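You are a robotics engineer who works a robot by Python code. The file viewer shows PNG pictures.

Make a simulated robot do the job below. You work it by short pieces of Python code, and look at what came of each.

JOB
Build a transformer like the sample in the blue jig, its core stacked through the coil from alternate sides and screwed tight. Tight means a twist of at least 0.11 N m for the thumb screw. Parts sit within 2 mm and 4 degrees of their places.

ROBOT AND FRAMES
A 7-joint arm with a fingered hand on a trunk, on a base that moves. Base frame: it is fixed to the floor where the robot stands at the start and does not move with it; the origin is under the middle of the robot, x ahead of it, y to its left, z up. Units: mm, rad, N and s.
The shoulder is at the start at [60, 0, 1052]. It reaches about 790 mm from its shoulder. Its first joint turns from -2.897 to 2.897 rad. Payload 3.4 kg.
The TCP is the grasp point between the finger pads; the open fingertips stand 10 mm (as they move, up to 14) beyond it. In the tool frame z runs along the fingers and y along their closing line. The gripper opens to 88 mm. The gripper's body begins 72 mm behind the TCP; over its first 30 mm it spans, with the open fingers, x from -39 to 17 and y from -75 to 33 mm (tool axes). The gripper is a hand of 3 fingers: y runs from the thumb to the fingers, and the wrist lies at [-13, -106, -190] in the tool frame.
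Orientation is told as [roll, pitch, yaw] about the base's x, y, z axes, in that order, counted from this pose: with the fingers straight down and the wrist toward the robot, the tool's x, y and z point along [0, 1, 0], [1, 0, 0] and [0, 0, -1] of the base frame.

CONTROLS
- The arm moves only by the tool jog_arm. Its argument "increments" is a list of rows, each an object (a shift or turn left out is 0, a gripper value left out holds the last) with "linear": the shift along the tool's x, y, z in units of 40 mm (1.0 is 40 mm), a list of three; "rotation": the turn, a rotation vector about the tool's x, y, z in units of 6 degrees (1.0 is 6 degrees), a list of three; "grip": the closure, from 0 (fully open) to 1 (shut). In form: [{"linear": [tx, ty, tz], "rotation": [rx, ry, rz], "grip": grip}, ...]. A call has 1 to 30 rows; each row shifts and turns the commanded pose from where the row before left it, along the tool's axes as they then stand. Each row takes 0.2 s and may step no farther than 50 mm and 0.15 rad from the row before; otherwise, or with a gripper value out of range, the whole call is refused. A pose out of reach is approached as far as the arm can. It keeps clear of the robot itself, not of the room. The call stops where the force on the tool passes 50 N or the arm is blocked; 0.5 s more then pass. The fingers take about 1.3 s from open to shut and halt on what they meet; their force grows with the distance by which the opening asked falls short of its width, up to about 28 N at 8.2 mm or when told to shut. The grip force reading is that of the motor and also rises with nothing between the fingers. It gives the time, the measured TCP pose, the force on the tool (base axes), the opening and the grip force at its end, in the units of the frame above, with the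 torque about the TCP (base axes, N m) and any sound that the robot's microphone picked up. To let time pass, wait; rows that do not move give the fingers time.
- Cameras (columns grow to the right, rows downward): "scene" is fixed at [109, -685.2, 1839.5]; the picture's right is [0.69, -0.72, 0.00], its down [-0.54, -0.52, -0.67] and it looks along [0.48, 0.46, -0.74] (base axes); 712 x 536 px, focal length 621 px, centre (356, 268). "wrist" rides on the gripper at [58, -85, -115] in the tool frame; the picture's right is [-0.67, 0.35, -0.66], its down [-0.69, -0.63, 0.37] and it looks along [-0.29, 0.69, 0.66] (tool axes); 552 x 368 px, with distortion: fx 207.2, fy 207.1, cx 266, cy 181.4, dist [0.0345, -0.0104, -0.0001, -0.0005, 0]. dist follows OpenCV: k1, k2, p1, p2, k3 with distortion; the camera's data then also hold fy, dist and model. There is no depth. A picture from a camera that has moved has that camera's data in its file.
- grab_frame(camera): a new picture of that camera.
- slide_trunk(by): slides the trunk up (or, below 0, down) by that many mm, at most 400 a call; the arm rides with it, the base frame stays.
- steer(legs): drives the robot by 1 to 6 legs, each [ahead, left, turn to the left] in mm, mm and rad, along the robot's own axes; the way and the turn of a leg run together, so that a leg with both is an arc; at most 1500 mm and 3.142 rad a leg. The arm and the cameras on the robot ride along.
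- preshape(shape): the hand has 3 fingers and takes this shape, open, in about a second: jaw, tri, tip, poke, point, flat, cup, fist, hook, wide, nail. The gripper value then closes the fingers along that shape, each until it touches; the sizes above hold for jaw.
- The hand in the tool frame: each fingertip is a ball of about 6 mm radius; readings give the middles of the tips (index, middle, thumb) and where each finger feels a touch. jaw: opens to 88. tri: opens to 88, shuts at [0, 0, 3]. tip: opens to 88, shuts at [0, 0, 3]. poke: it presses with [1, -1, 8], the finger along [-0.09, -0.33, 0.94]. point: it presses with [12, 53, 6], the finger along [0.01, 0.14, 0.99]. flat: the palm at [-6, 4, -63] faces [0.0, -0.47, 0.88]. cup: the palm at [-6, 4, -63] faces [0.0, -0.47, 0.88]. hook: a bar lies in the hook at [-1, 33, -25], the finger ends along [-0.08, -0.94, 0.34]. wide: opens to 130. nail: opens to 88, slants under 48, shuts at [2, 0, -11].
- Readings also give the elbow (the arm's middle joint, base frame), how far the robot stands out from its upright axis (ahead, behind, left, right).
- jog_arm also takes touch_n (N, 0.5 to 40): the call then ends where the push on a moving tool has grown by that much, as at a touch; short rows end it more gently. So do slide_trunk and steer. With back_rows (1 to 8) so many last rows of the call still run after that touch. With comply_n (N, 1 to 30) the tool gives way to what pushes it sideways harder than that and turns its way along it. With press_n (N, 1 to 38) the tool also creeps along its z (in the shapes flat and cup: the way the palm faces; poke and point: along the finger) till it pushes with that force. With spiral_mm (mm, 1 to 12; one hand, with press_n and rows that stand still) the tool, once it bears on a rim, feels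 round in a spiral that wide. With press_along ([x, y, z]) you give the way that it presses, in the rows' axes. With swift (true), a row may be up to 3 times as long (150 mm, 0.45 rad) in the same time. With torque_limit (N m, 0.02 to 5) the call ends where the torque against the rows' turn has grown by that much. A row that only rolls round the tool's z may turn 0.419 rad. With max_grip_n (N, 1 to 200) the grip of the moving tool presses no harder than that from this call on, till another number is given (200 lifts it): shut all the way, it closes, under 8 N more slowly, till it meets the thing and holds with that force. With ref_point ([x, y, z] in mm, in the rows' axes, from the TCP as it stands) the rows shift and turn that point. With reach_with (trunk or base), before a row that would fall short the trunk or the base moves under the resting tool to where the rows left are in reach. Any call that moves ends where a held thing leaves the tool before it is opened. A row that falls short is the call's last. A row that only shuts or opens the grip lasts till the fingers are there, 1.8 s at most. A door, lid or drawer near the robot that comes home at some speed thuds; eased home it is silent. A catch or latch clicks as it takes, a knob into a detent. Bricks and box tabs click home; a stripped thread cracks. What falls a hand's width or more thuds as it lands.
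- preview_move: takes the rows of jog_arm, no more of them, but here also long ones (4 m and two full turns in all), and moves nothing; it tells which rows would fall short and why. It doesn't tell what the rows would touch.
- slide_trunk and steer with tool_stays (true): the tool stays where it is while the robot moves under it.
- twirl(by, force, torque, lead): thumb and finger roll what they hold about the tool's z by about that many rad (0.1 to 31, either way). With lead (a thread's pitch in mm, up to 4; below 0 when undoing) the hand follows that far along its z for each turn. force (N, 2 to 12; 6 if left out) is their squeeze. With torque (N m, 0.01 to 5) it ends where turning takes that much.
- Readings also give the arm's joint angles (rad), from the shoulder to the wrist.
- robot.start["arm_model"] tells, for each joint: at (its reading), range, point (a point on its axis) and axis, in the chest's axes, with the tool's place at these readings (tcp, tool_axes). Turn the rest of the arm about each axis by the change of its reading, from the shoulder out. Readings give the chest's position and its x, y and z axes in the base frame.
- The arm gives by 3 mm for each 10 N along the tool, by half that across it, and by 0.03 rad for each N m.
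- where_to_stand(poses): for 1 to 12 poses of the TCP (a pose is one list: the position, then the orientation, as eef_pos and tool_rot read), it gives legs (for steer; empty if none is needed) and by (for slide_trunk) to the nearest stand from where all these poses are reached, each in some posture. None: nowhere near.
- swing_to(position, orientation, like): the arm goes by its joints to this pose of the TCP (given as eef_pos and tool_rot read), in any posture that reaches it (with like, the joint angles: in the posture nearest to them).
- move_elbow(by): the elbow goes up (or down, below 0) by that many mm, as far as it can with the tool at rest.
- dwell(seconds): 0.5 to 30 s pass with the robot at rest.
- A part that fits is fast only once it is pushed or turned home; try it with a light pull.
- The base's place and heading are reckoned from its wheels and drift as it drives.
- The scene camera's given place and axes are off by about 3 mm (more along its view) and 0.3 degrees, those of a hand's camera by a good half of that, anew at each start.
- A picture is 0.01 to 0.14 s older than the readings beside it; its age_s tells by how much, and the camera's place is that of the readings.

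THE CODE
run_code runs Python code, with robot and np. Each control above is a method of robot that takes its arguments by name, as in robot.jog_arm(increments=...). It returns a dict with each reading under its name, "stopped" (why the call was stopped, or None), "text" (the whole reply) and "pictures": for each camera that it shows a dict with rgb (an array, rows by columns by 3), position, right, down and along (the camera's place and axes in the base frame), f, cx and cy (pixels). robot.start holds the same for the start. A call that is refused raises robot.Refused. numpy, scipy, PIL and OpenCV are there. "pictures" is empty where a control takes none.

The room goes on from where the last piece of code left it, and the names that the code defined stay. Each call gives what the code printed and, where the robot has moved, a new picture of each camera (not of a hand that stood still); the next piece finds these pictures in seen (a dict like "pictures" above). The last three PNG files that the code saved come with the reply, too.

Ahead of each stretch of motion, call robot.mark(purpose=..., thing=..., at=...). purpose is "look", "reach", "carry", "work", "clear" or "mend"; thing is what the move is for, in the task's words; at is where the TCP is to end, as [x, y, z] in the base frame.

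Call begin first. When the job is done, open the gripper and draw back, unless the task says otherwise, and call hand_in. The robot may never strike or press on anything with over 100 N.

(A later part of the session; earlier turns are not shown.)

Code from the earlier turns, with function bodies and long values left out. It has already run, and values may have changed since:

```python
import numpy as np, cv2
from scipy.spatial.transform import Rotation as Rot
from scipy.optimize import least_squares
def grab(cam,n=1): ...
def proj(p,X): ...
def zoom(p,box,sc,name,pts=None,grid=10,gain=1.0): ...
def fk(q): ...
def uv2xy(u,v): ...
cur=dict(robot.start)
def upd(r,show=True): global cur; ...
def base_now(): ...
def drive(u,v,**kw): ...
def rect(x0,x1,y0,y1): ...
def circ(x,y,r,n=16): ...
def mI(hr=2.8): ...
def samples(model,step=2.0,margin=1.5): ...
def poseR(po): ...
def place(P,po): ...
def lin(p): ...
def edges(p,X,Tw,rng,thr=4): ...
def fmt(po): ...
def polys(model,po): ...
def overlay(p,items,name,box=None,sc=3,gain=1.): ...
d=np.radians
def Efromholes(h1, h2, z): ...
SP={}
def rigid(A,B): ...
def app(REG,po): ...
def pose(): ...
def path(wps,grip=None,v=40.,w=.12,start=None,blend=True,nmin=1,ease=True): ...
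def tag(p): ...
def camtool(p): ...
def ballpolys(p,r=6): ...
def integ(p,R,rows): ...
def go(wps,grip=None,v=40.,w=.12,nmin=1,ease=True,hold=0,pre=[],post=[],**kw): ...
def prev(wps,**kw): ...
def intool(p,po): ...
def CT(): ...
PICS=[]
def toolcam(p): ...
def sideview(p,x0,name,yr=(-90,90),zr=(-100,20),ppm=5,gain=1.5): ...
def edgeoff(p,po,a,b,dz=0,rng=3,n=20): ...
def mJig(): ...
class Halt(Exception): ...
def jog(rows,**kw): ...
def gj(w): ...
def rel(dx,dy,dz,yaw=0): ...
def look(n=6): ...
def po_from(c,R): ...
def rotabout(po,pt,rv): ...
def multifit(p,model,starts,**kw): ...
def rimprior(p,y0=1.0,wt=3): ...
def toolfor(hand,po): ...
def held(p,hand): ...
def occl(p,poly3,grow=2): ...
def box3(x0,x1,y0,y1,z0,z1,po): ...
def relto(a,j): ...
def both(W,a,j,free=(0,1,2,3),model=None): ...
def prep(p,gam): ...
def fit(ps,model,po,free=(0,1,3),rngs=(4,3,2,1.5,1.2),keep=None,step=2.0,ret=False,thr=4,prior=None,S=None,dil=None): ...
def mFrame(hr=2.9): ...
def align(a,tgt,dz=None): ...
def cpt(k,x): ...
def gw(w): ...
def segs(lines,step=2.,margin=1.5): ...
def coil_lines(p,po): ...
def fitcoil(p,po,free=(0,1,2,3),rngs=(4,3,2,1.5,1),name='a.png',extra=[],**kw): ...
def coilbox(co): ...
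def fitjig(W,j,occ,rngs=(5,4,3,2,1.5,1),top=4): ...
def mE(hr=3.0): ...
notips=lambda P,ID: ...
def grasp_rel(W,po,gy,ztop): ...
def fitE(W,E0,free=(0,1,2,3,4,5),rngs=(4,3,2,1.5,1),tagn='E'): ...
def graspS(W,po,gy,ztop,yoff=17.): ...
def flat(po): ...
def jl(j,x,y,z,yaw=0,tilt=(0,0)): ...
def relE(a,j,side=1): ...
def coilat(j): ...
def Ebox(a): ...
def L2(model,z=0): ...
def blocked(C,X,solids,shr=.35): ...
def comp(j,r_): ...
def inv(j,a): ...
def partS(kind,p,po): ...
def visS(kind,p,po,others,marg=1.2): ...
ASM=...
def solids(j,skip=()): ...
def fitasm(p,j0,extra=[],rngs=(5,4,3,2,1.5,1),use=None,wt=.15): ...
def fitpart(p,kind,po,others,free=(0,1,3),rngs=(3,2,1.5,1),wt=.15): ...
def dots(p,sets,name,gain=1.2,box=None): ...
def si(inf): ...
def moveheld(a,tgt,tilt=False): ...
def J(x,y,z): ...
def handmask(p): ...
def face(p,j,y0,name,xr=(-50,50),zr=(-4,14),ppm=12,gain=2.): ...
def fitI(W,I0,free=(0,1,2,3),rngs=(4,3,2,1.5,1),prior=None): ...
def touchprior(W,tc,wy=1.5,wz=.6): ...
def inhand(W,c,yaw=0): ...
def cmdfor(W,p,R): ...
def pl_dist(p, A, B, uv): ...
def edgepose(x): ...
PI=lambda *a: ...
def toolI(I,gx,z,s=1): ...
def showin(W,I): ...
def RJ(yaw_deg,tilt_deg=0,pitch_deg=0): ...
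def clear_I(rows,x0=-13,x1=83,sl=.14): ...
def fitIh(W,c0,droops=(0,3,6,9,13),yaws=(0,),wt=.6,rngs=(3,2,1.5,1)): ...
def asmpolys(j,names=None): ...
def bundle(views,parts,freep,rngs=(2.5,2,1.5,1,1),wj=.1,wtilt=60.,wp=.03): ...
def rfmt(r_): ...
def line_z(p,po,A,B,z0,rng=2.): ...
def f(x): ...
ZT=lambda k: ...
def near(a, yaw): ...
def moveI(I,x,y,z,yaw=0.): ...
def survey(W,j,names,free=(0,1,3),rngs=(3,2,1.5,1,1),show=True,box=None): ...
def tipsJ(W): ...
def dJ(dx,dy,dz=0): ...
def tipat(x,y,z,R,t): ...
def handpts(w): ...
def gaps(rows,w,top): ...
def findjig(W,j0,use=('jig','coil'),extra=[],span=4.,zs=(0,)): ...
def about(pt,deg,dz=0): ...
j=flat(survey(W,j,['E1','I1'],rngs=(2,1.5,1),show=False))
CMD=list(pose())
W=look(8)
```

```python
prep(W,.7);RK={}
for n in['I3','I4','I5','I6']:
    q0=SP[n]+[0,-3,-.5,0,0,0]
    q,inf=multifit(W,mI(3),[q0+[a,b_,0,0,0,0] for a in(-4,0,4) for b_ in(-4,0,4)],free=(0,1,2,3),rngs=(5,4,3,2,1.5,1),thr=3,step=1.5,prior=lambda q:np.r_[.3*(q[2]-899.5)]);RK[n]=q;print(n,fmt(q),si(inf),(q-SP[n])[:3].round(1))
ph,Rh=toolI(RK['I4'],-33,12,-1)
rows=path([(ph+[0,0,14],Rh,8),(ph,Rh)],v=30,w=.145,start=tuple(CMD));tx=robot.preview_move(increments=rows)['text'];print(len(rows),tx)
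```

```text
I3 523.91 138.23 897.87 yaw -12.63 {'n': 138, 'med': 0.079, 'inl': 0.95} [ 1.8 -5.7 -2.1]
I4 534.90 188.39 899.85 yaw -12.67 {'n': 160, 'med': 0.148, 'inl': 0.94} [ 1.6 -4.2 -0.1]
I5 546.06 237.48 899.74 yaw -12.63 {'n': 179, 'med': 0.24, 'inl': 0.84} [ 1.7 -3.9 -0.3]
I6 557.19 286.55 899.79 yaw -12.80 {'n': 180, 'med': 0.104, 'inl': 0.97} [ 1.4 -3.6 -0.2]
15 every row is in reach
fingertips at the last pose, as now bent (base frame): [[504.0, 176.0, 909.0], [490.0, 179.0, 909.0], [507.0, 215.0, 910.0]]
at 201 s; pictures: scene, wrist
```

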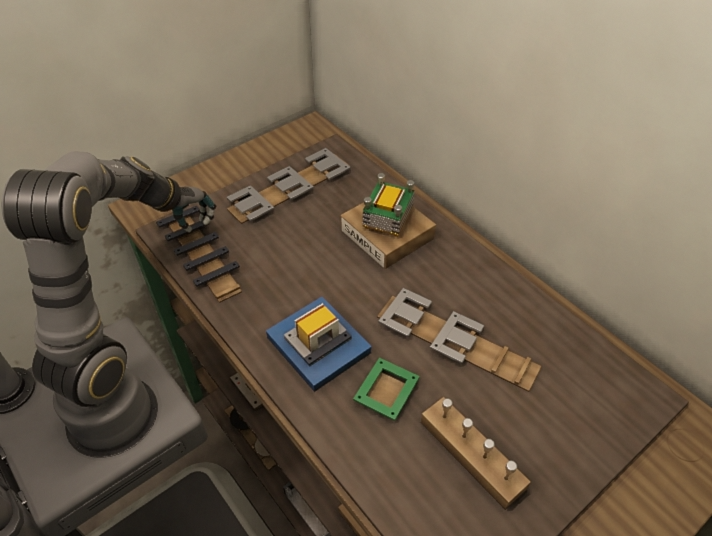

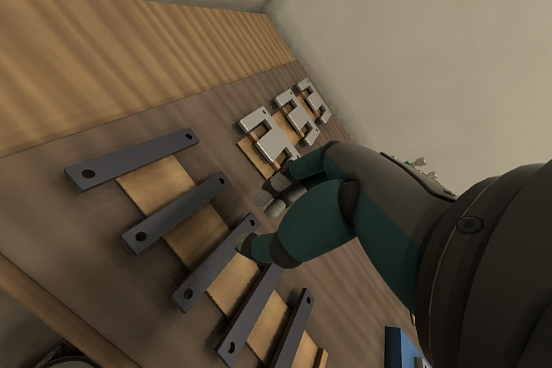

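```python
ph,Rh=toolI(RK['I4'],-33,14,-1)
go([(ph,Rh)],v=30,w=.145,hold=1)
W=look(6);prep(W,.7)
def fitIr(W,I0):
    I_,inf=multifit(W,mI(3),[I0+[a,b_,0,0,0,0] for a,b_ in[(0,0),(2,0),(-2,0),(0,2),(0,-2)]],free=(0,1,2,3),rngs=(4,3,2,1.5,1),thr=3,step=1.,prior=lambda q:np.r_[.15*(q[2]-I0[2])])
    print(fmt(I_),si(inf));showin(W,I_);return I_
Ic=fitIr(W,RK['I4']);print(cur['fingertips'])
overlay(W,[polys(mI(3),Ic),ballpolys(W,5.5)],'w.png',gain=1.5)
```

```text
t 204.8 stop None p [503.6, 195.4, 912.8] rot [0.004, 0.0, -1.79] F [-0.3, -0.3, 1.1] T [0.02, -0.03, 0.01] w 25.4 ff 0.0
   meas-cmd [ 0.9  -0.22 -1.05] [-0.05 -0.22  0.11] rows 15 q [-0.698, 0.668, 0.323, 1.496, -0.469, 1.623, 2.812]
532.11 187.43 899.42 yaw -12.72 {'n': 213, 'med': 0.071, 'inl': 0.92}
in tool: centre [30.43  1.57 14.54] at x=0: [ 0.    1.49 14.43] yaw 0.1 droop 0.2 roll 0.1
[[4.7, 19.1, 3.3], [-9.7, 19.3, 2.3], [-0.3, -19.9, 2.3]]
at 205 s; pictures: scene, wrist, w.png
```

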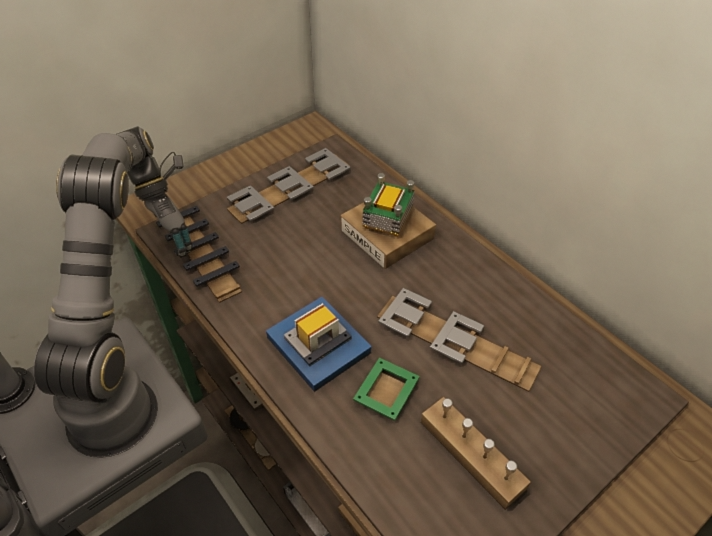

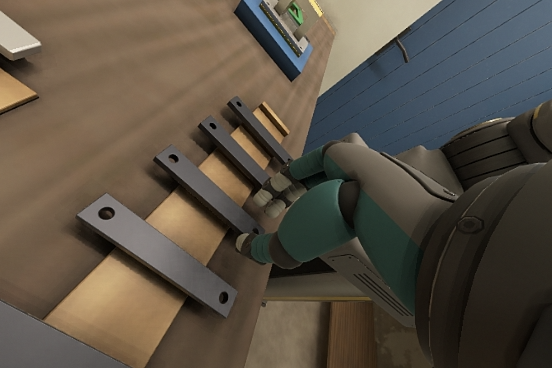

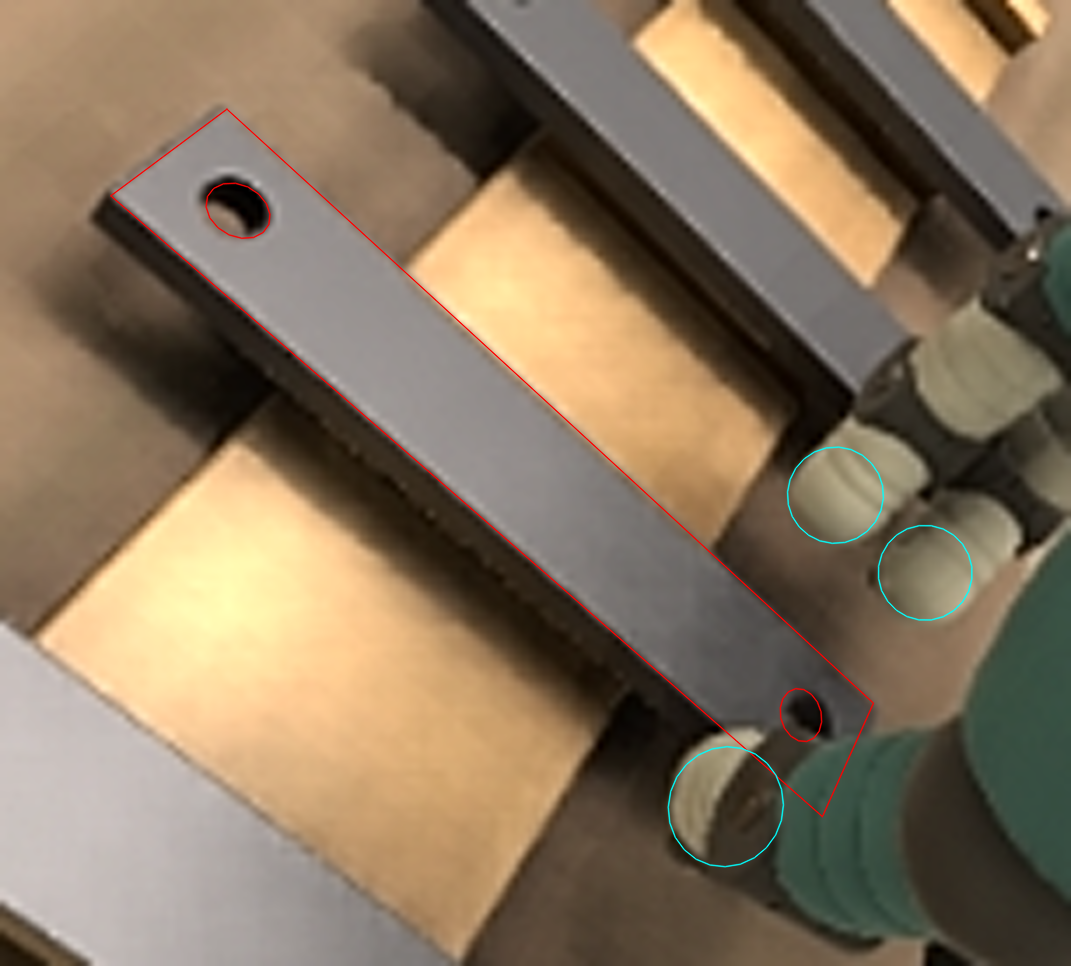

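```python
c,_=intool(W,Ic)
go([rel(c[0]+.4-33,c[1]+.5,c[2]+.3)],v=5,touch_n=4)
jog([{'grip':gj(5.5)},{}]);print(cur['fingertips'],cur.get('touch'))
W=look(4);prep(W,.7);Ih=fitIh(W,(33,-.5,-.3),droops=(0,2))
j=np.array([539.,-177.5,904.3,d(-6.93),0,0])
wps=[(CMD[0]+[0,0,24],CMD[1],12),(J(-60,100,42),RJ(-91,7),40),(J(-60,42,ZT(2)+14),RJ(-90,8))]
rows=path(wps,v=40,w=.13,start=tuple(CMD));clear_I(rows);print(robot.preview_move(increments=rows)['text'])
```

```text
t 206.3 stop None p [500.4, 194.3, 898.0] rot [0.004, -0.001, -1.788] F [-0.5, 0.7, 0.3] T [0.0, -0.02, -0.01] w 25.4 ff 0.1
   meas-cmd [ 0.27  0.22 -1.01] [-0.11 -0.21  0.22] rows 5 q [-0.702, 0.684, 0.318, 1.524, -0.471, 1.583, 2.827]
t 207.9 stop None p [500.3, 194.8, 897.9] rot [0.004, 0.0, -1.788] F [-0.4, 0.4, -0.6] T [-0.01, 0.01, 0.0] w 5.9 ff 4.4
   meas-cmd [ 0.17  0.72 -1.11] [-0.05 -0.22  0.22] rows 2 q [-0.703, 0.684, 0.318, 1.524, -0.471, 1.583, 2.829]
[[5.4, 4.3, 2.4], [-8.5, 6.3, 1.9], [-1.8, -0.1, -1.1]] None
532.73 187.56 898.39 yaw 167.71 tilt 1.27 1.33 {'n': 66, 'med': 0.484, 'inl': 0.52, 'dil': 0.0}
in tool: centre [33.23 -0.7   0.76] at x=0: [ 0.   -0.57 -0.28] yaw -0.2 droop 1.8 roll 1.0
[[-83 362  14 323  -2]
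 [-80 329  22 290   7]
 [-77 293  25 255  11]
 [-74 257  28 220  16]
 [-71 222  31 186  20]
 [-68 186  34 151  25]
 [-64 151  38 116  29]
 [-62 115  40  81  33]
 [-60  79  38  47  32]
 [-60  54  33  23  28]
 [-60  42  31  11  26]]
every row is in reach
fingertips at the last pose, as now bent (base frame): [[490.0, -133.0, 933.0], [476.0, -134.0, 931.0], [484.0, -129.0, 935.0]]
at 208 s; pictures: scene, wrist
```

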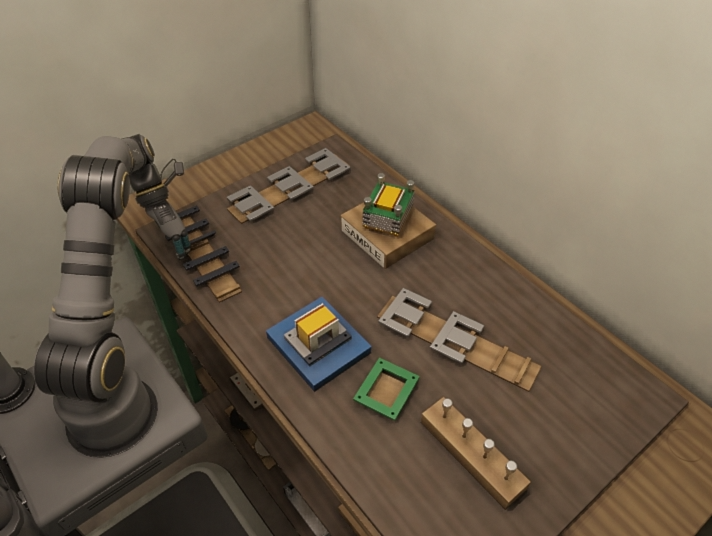

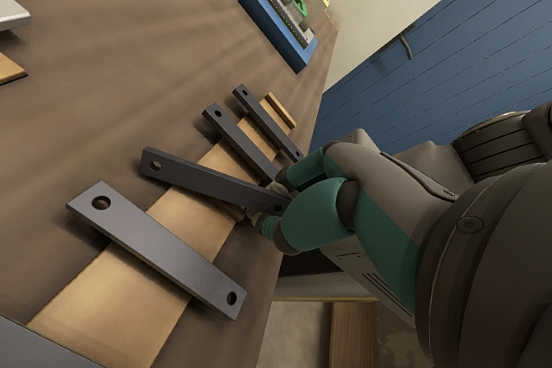

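```python
W=look(12);S=grab('scene',8)
zoom(W,(125,110,325,260),5,'w.png',gain=1.8)
zoom(S,(150,200,250,300),10,'s.png',gain=1.6)
print(cur['text'])
```

```text
time_s: 207.9
eef_pos: [500.3, 194.8, 897.9]
tool_rot: [0.004, 0.0, -1.788]
ft_force: [-0.4, 0.4, -0.6]
mean force: [-0.3, -0.08, 0.11]
wrist_torque: [-0.01, 0.01, 0.0]
gripper_width: 5.9
finger_force: 4.4
shape: jaw
fingertips: [[5.4, 4.3, 2.4], [-8.5, 6.3, 1.9], [-1.8, -0.1, -1.1]]
joint angles: [-0.703, 0.684, 0.318, 1.524, -0.471, 1.583, 2.829]
elbow: [346.7, 75.8, 1233.1]
joints allow a turn about the tool's z of: [1.222, -2.269]
trunk travel left (down, up): [-525.0, 65.0]
robot x, y, heading: [134.2, -27.6, -0.126]
stands out: [422.0, 255.0, 430.0, 266.0]
chest position: [134.9, -27.5, 1053.7]
chest axes: [[0.9926, -0.1212, 0.0002], [0.1212, 0.9926, -0.0006], [-0.0001, 0.0006, 1.0]]
at 208 s; pictures: w.png, s.png
```

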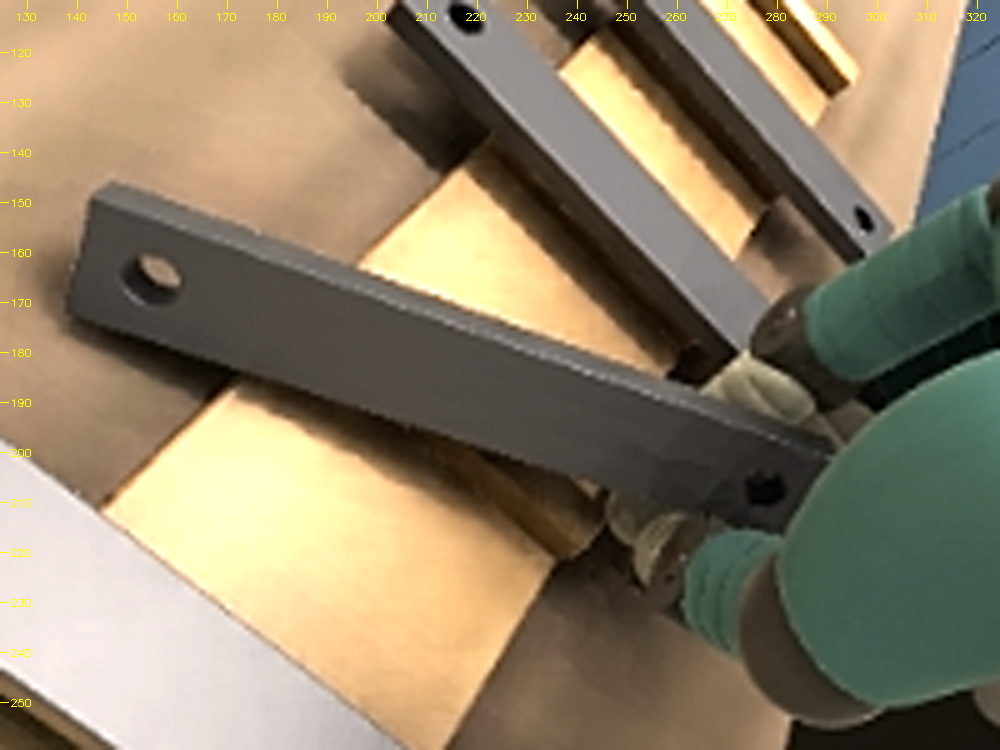

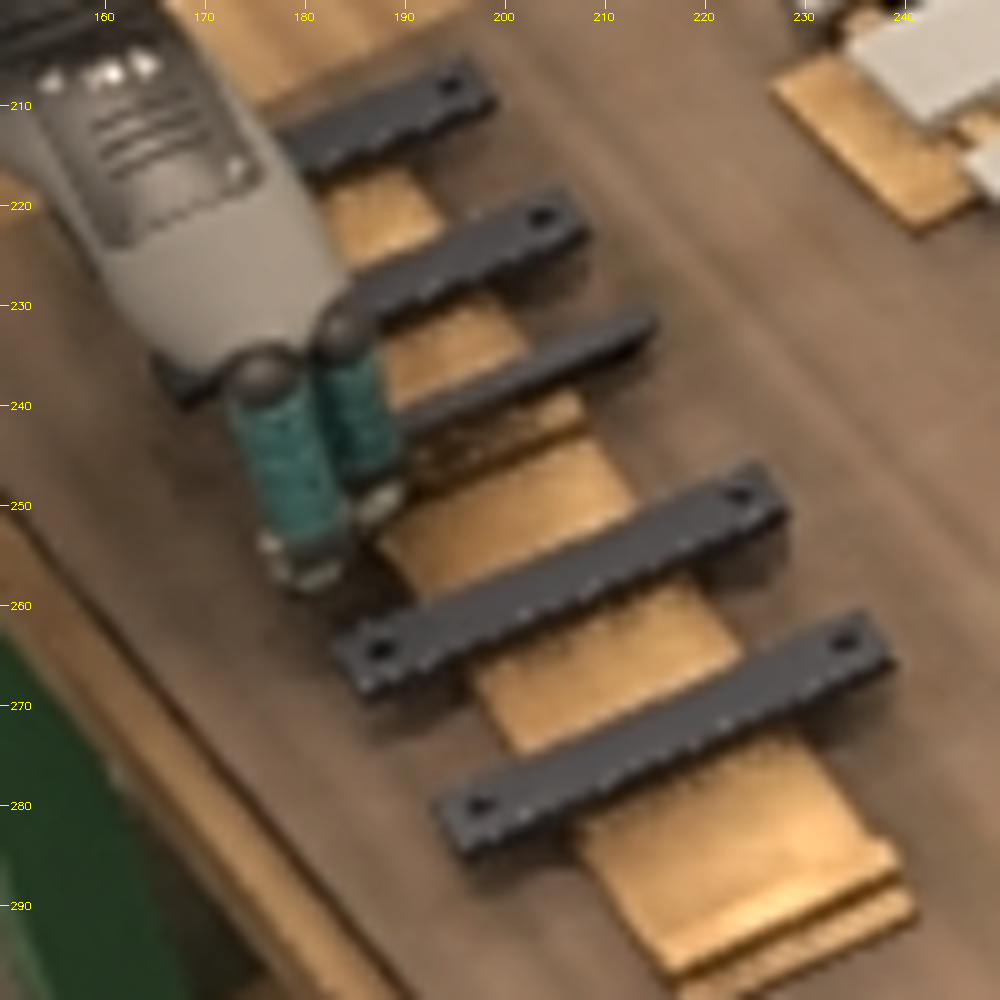

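```python
def fitrack(W,po0,ks,rngs=(4,3,2,1.5,1),extra=[],wz=.02):
    """several I's of the rack at once; po0 = pose of the I with k=0"""
    Ps,Ts=[],[]
    for k in ks:
        P,T_,ID=samples(mI(3),1.5);P=P+[0,50.*k,0];m=~blocked(W['position'],place(P,po0),extra) if extra else np.ones(len(P),bool);Ps.append(P[m]);Ts.append(T_[m])
    P=np.vstack(Ps);S_=(P,np.vstack(Ts),np.zeros((len(P),2),int))
    return multifit(W,None,[po0+[a,b_,0,0,0,0] for a,b_ in[(0,0),(2,0),(-2,0),(0,2),(0,-2)]],free=(0,1,2,3),rngs=rngs,S=S_,thr=3,prior=lambda q:np.r_[wz*(q[2]-po0[2])])
Wh=PICS[-3];prep(Wh,.7);q,inf=fitrack(Wh,Ic,(-2,-1,0,1));print('hover',fmt(q),inf);showin(Wh,q)
prep(W,.7);q,inf=fitrack(W,Ic,(-2,-1,1));print('now',fmt(q),inf);showin(W,q);Irk=q
def f(x):
    R=Rot.from_euler('ZYX',[x[3],-x[4],x[5]]).as_matrix();P=lambda *a:R@np.array(a,float)+x[:3]
    r=[]
    for a,uv in[((48,8,0),(138,171.7)),((48,-8,0),(142.7,150.2)),((48,-8,-5.5),(146.3,145.5)),((40,0,0),(155,165.2)),((-40,0,0),(277.2,207))]: r+=list(proj(W,P(*a))[0]-uv)
    for uv in[(200,168.5),(258,189.5)]: r.append(pl_dist(W,P(-50,-8,0),P(60,-8,0),uv))
    for uv in[(172,184),(225,201.3)]: r.append(pl_dist(W,P(-50,8,0),P(60,8,0),uv))
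    return r
r=least_squares(f,[533,192,903,d(-10),-.2,-1],x_scale=[1,1,1,.02,.02,.02]);x=r.x;print(x[:3].round(1),np.degrees(x[3:]).round(1),r.fun.round(1))
Ia=edgepose(x);C=box3(-48,48,-8,8,-6,0,Ia);print('rack frame\n',((C-Irk[:3])@poseR(Irk)).round(1));print('tool\n',((C-W['tp'])@W['tR']).round(1))
overlay(W,[polys(mI(3),Ia),ballpolys(W,5.5)]+[[p_ for k in(-1,1) for p_ in polys(mI(3),comp(Irk,np.array([0,50.*k,0,0,0,0])))]],'w.png',gain=1.5)
```

```text
hover 532.44 188.59 901.22 yaw -12.74 {'n': 581, 'med': 0.136, 'inl': 0.85, 'dil': 0.0}
in tool: centre [30.51  0.37 12.74] at x=0: [ 0.    0.28 12.63] yaw 0.2 droop 0.2 roll 0.1
now 533.21 188.40 901.46 yaw -12.75 {'n': 434, 'med': 0.125, 'inl': 0.85, 'dil': 0.0}
in tool: centre [33.53 -1.62 -2.31] at x=0: [ 0.   -1.76 -2.45] yaw 0.2 droop 0.2 roll 0.1
[537.2 192.1 906.7] [  4.3 -18.1 -62.3] [-0.   0.8 -0.3 -1.3  0.5  0.2 -0.2  0.7 -0.1  0.2  0.6  0.1 -0.5 -0.7]
rack frame
 [[-36.6 -16.8  24.7]
 [ 50.5   9.3  -6.1]
 [ 44.   15.1 -19.5]
 [-43.1 -11.   11.2]
 [-37.2 -11.5  27.3]
 [ 49.9  14.6  -3.5]
 [ 43.4  20.5 -16.9]
 [-43.7  -5.7  13.9]]
tool
 [[ -3.   15.1 -27.1]
 [ 84.1 -10.7   4. ]
 [ 77.5 -16.6  17.4]
 [ -9.5   9.2 -13.7]
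 [ -3.6   9.7 -29.8]
 [ 83.4 -16.1   1.4]
 [ 76.9 -21.9  14.7]
 [-10.2   3.9 -16.4]]
at 208 s; pictures: w.png
```

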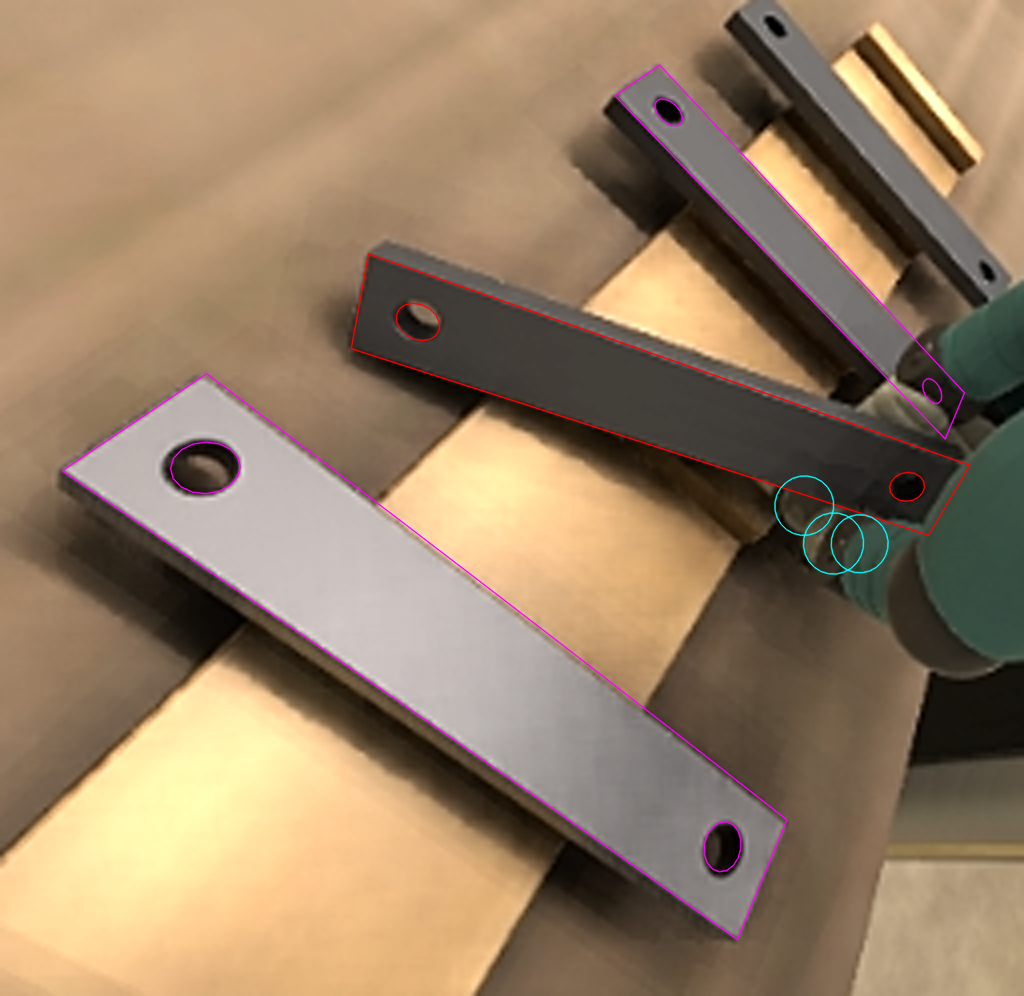

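```python
prep(S,.7);qs,inf=fitrack(S,SP['I4']+[0,0,1,0,0,0],(-2,-1,1,2),rngs=(1.5,1,1),wz=3.);print(fmt(qs),inf)
S2=dict(S);S2['position']=S['position']+(Irk-qs)[:3]
overlay(S2,[polys(mI(3),Ia),[C[:4]],ballpolys(dict(W,position=S2['position']),5.5)],'s.png',gain=1.6,box=(160,215,230,270),sc=14)
zoom(W,(225,165,315,250),12,'w.png',gain=2.2)
```

```text
533.43 191.30 901.00 yaw -12.91 {'n': 675, 'med': 0.139, 'inl': 0.87, 'dil': 0.0}
at 208 s; pictures: s.png, w.png
```

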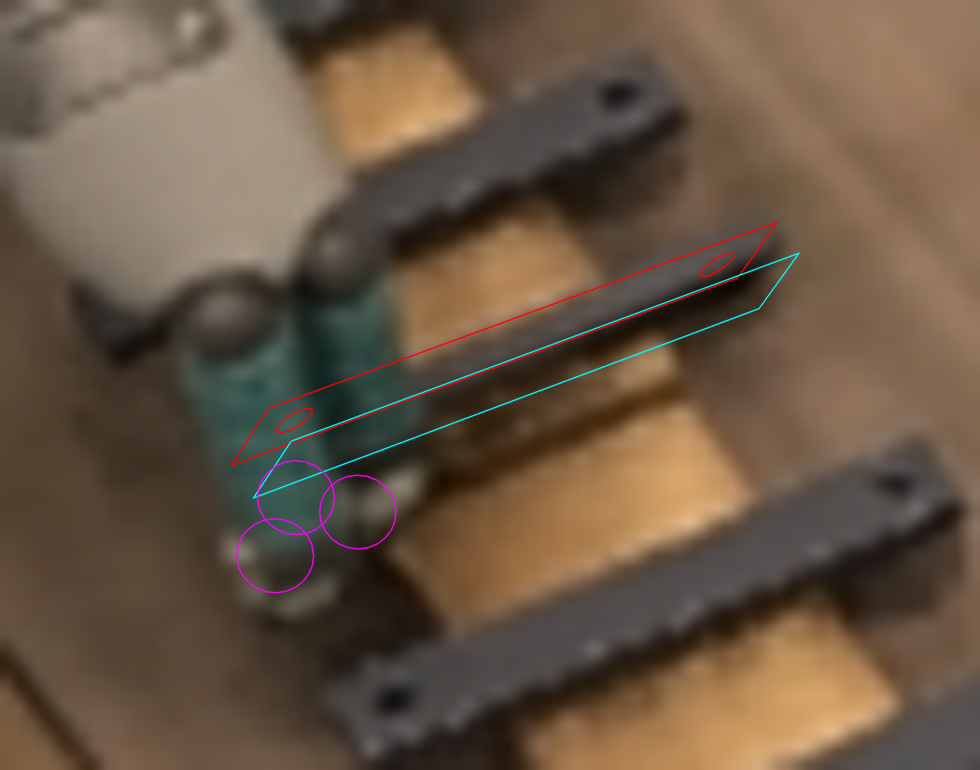

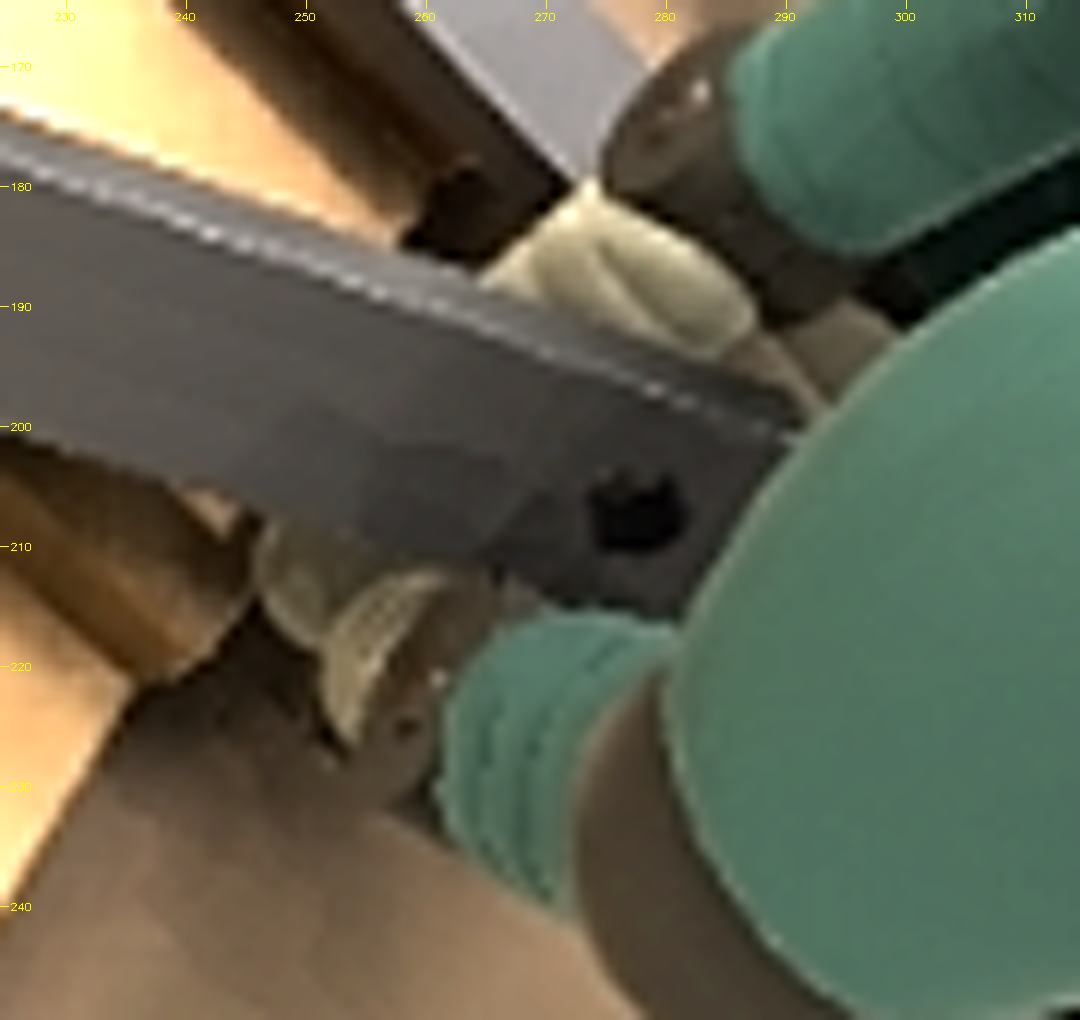

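```python
robot.mark(purpose='mend',thing='I lamination',at=[float(a) for a in CMD[0]])
jog([{'linear':[0,0,.04],'grip':gj(10)},{'linear':[0,0,.04],'grip':gj(14)},{'grip':gj(18)},{'grip':gj(22)},{'grip':gj(26)},{'grip':gj(32)}]);print(cur['fingertips'],cur.get('touch'))
W=look(10);S=grab('scene',8)
zoom(W,(125,110,325,270),5,'w.png',gain=1.8)
zoom(S,(160,215,230,270),14,'s.png',gain=1.6)
```

```text
t 210.1 stop None p [500.1, 196.2, 894.9] rot [0.004, 0.0, -1.788] F [0.0, 0.7, 0.4] T [0.01, 0.01, 0.02] w 31.2 ff 0.1
   meas-cmd [-0.03  2.12 -0.91] [-0.05 -0.22  0.22] rows 6 q [-0.705, 0.691, 0.316, 1.522, -0.473, 1.58, 2.831]
[[4.9, 22.3, 2.3], [-9.0, 20.4, 2.6], [-1.6, -21.6, 2.6]] None
at 210 s; pictures: scene, wrist, w.png, s.png
```

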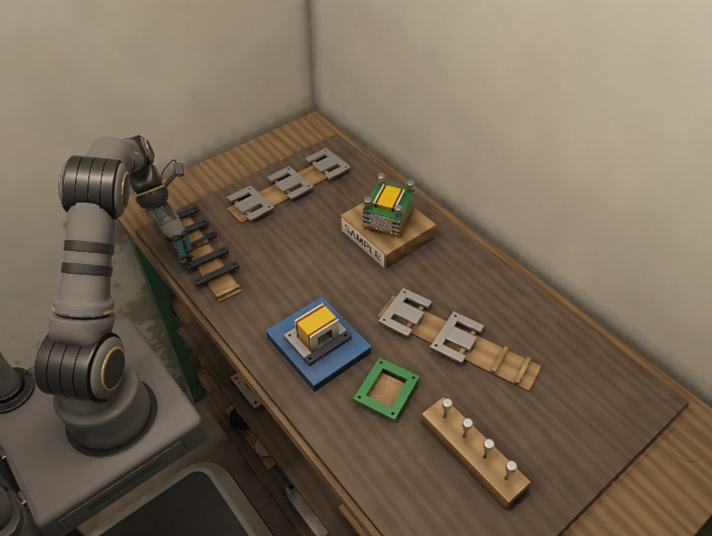

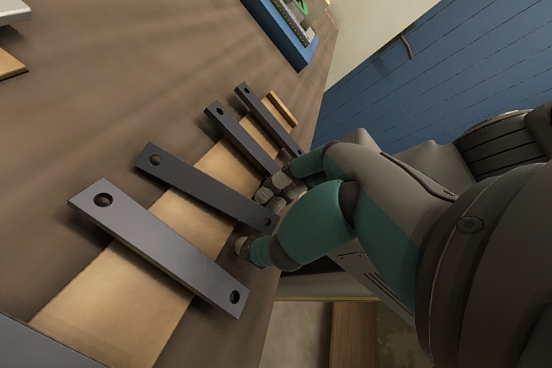

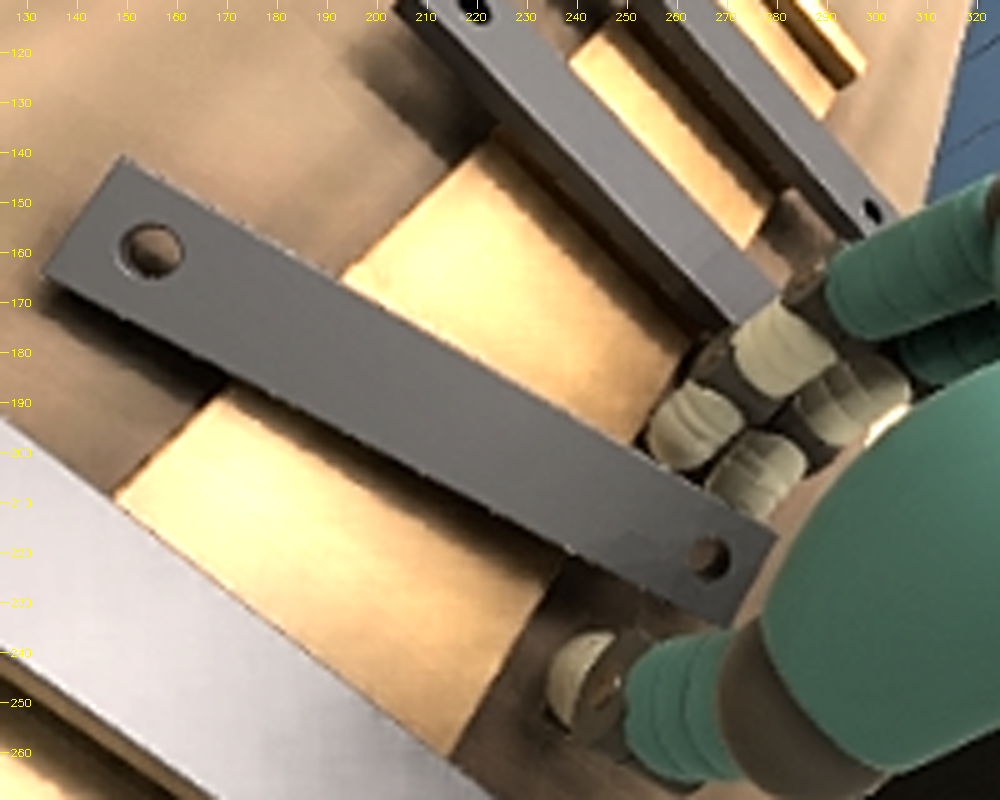

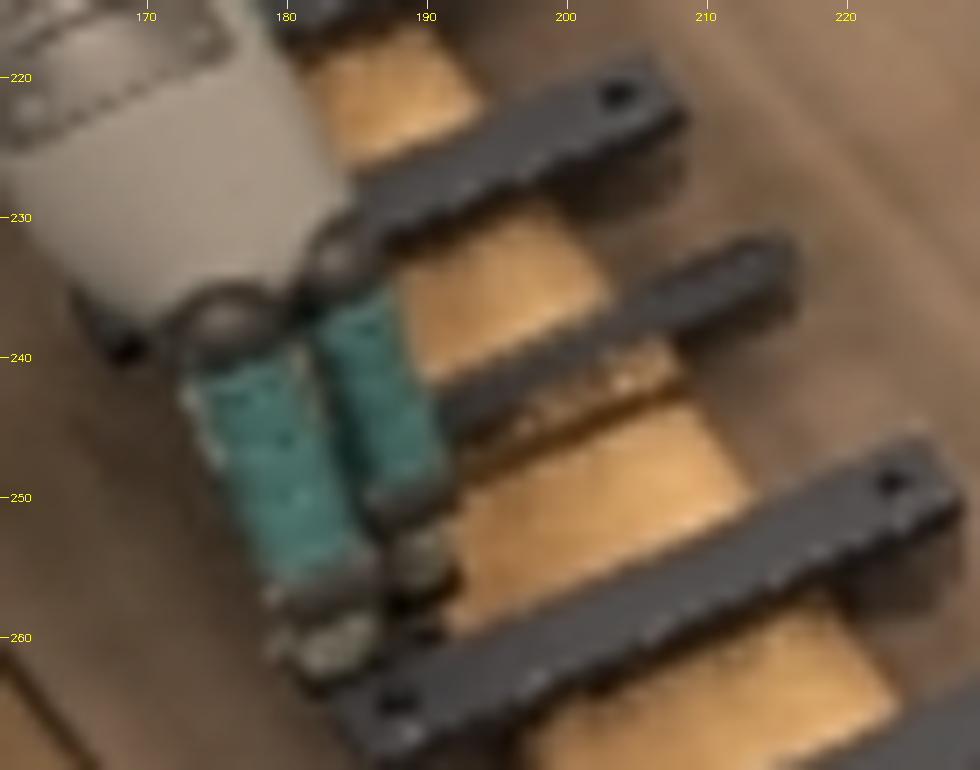

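```python
def mIa(): return [rect(-47.75,47.75,-7.75,7.75),circ(-40,0,3.1),circ(40,0,3.1)]
prep(W,.7);Irk,inf=fitrack(W,Irk,(-2,-1,1));print('rack',fmt(Irk),inf);showin(W,Irk)
S2=dict(S);S2['position']=S['position']+(Irk-qs)[:3];prep(S2,.7)
def f(x):
    R=Rot.from_euler('ZYX',[x[3],-x[4],x[5]]).as_matrix();P=lambda *a:R@np.array(a,float)+x[:3]
    r=[]
    for a,uv in[((47.8,7.8,0),(133.3,164.3)),((47.8,-7.8,0),(149.3,140.3)),((-47.8,-7.8,0),(280,216.5)),((40,0,0),(154.7,159.4)),((-40,0,0),(266.3,220.7))]: r+=list(proj(W,P(*a))[0]-uv)
    for uv in[(193,166),(251,198.5)]: r.append(pl_dist(W,P(-50,-7.8,0),P(60,-7.8,0),uv))
    for uv in[(170.5,185.3),(238,219.5)]: r.append(pl_dist(W,P(-50,7.8,0),P(60,7.8,0),uv))
    for uv in[(191,241.7),(203,236.3)]: r.append(pl_dist(S2,P(-50,7.8,0),P(60,7.8,0),uv))
    for uv in[(193,246.2),(207,238.9)]: r.append(pl_dist(S2,P(-50,-7.8,-5.7),P(60,-7.8,-5.7),uv))
    return r
r=least_squares(f,[535,192,899,d(-3),-.1,-.5],x_scale=[1,1,1,.02,.02,.02]);x=r.x;print(x[:3].round(1),np.degrees(x[3:]).round(1),r.fun.round(1))
Ia=edgepose(x);C=box3(-48,48,-8,8,-6,0,Ia);print('rack frame\n',((C-Irk[:3])@poseR(Irk)).round(1));print('tool\n',((C-W['tp'])@W['tR']).round(1))
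Ib,inf=fit(W,mIa(),Ia,free=(0,1,2,3,4,5),rngs=(2,1.5,1),thr=3,step=1.);print(Ib[:3].round(1),np.degrees(Rot.from_matrix(poseR(Ib)).as_euler('ZYX')).round(1),inf);showin(W,Ib)
for a in(-25,0,25): print('ledge edge in I frame',(poseR(Ia).T@(place([[a,4,-6]],Irk)[0]-Ia[:3])).round(1),(poseR(Ib).T@(place([[a,4,-6]],Irk)[0]-Ib[:3])).round(1),(poseR(Ib).T@(place([[a,12,-12]],Irk)[0]-Ib[:3])).round(1))
overlay(W,[polys(mIa(),Ia),polys(mIa(),Ib),ballpolys(W,5.5)],'w.png',gain=1.5)
overlay(S2,[polys(mIa(),Ia),polys(mIa(),Ib),[C[:4]]],'s.png',gain=1.6,box=(160,215,230,270),sc=14)
```

```text
rack 533.21 187.73 900.77 yaw -12.73 {'n': 432, 'med': 0.146, 'inl': 0.88, 'dil': 0.0}
in tool: centre [33.68 -0.99 -4.84] at x=0: [ 0.   -1.09 -4.96] yaw 0.2 droop 0.2 roll 0.0
[537.3 194.6 899.3] [ -2.   -7.6 -32.4] [-0.2 -0.2 -0.2  0.7 -0.1 -0.4  0.1  0.5 -0.2  0.3  0.1  0.8 -1.5 -0.5
  0.1  0.2  0.7  0.1]
rack frame
 [[-42.5 -11.    4.1]
 [ 51.    6.7  -8.6]
 [ 47.4  19.7 -17. ]
 [-46.1   2.1  -4.4]
 [-42.5  -7.7   9.1]
 [ 51.    9.9  -3.5]
 [ 47.4  23.  -12. ]
 [-46.1   5.3   0.6]]
tool
 [[ -8.9   9.9  -9.1]
 [ 84.6  -7.5   3.9]
 [ 81.  -20.6  12.4]
 [-12.5  -3.2  -0.6]
 [ -8.8   6.6 -14.1]
 [ 84.7 -10.8  -1.1]
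 [ 81.1 -23.9   7.3]
 [-12.4  -6.5  -5.6]]
[537.6 195.6 900.5] [ -1.9   7.5 -30.2] {'n': 201, 'med': 0.168, 'inl': 0.91, 'dil': 0.0}
in tool: centre [36.24 -9.61 -4.58] at x=0: [ 0.   -2.78 -9.54] yaw -10.7 droop 7.7 roll -29.8
ledge edge in I frame [-26.8   5.7  -6.1] [-26.9   5.2  -7.7] [-24.7  14.9  -8.8]
ledge edge in I frame [-2.5 -0.  -5.8] [-2.6 -0.4 -7.3] [-0.3  9.3 -8.4]
ledge edge in I frame [21.9 -5.7 -5.6] [21.8 -6.1 -7. ] [24.   3.6 -8. ]
at 210 s; pictures: w.png, s.png
```

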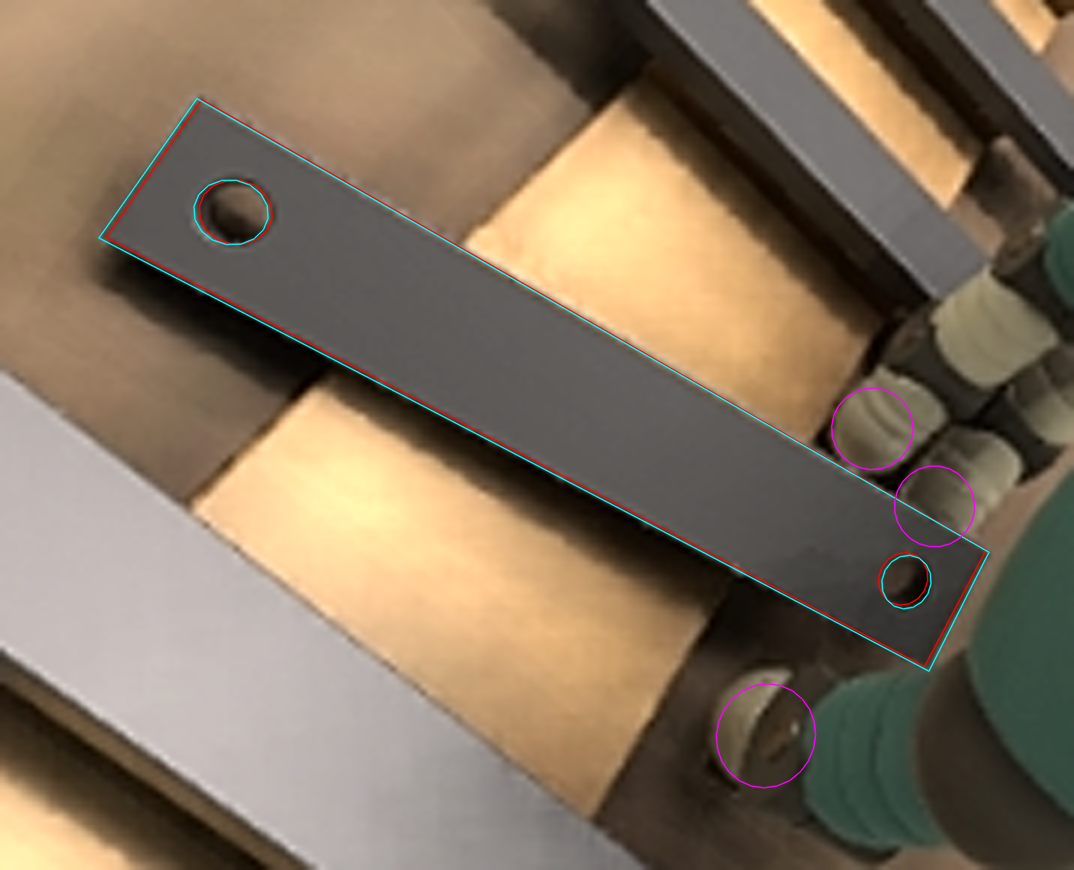

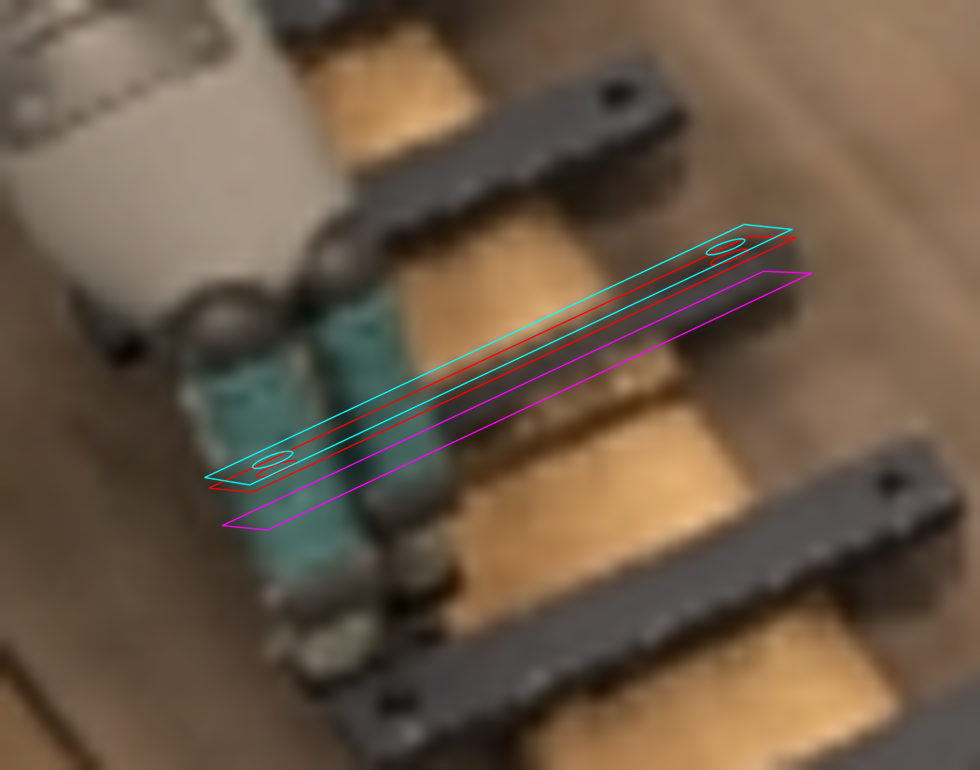

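```python
I4lean=inv(Irk,Ia)
I5=comp(Irk,np.array([0,50.,0,0,0,0]));ph,Rh=toolI(I5,-33,14,-1)
robot.mark(purpose='reach',thing='I lamination',at=[float(a) for a in toolI(I5,-33,0,-1)[0]])
go([(CMD[0]+[0,0,30],CMD[1],6),(ph+[0,0,8],Rh,8),(ph,Rh)],v=20,grip=(gj(26),3),hold=1)
W=look(6);prep(W,.7)
Irk,inf=fitrack(W,Irk,(-2,-1,1,2),extra=[('I',comp(Irk,I4lean))]);I5=comp(Irk,np.array([0,50.,0,0,0,0]));print(fmt(I5),inf);showin(W,I5);print(cur['fingertips'])
q,inf=fit(W,mI(3),I5,free=(0,1,3),rngs=(2,1.5,1),thr=3,step=1.);showin(W,q);I5=q
overlay(W,[polys(mI(3),I5),ballpolys(W,5.5),[p_ for k in(-2,-1,2) for p_ in polys(mI(3),comp(Irk,np.array([0,50.*k,0,0,0,0])))]],'w.png',gain=1.5)
```

```text
t 211.8 stop None p [511.0, 242.5, 913.3] rot [0.004, -0.001, -1.79] F [0.1, 0.1, 0.2] T [-0.03, 0.0, -0.03] w 25.3 ff 0.0
   meas-cmd [-1.04 -1.27 -1.47] [-0.11 -0.21  0.17] rows 7 q [-0.81, 0.824, 0.288, 1.223, -0.454, 1.737, 2.812]
544.39 237.97 901.26 yaw -12.74 {'n': 628, 'med': 0.144, 'inl': 0.88, 'dil': 0.0}
in tool: centre [32.79 -1.41 13.63] at x=0: [ 0.   -1.51 13.51] yaw 0.2 droop 0.2 roll 0.1
[[5.5, 19.8, 3.8], [-9.1, 19.5, 3.7], [0.0, -19.5, 0.8]]
in tool: centre [32.67 -1.34 13.63] at x=0: [ 0.   -1.51 13.51] yaw 0.3 droop 0.2 roll 0.1
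at 212 s; pictures: scene, wrist, w.png
```

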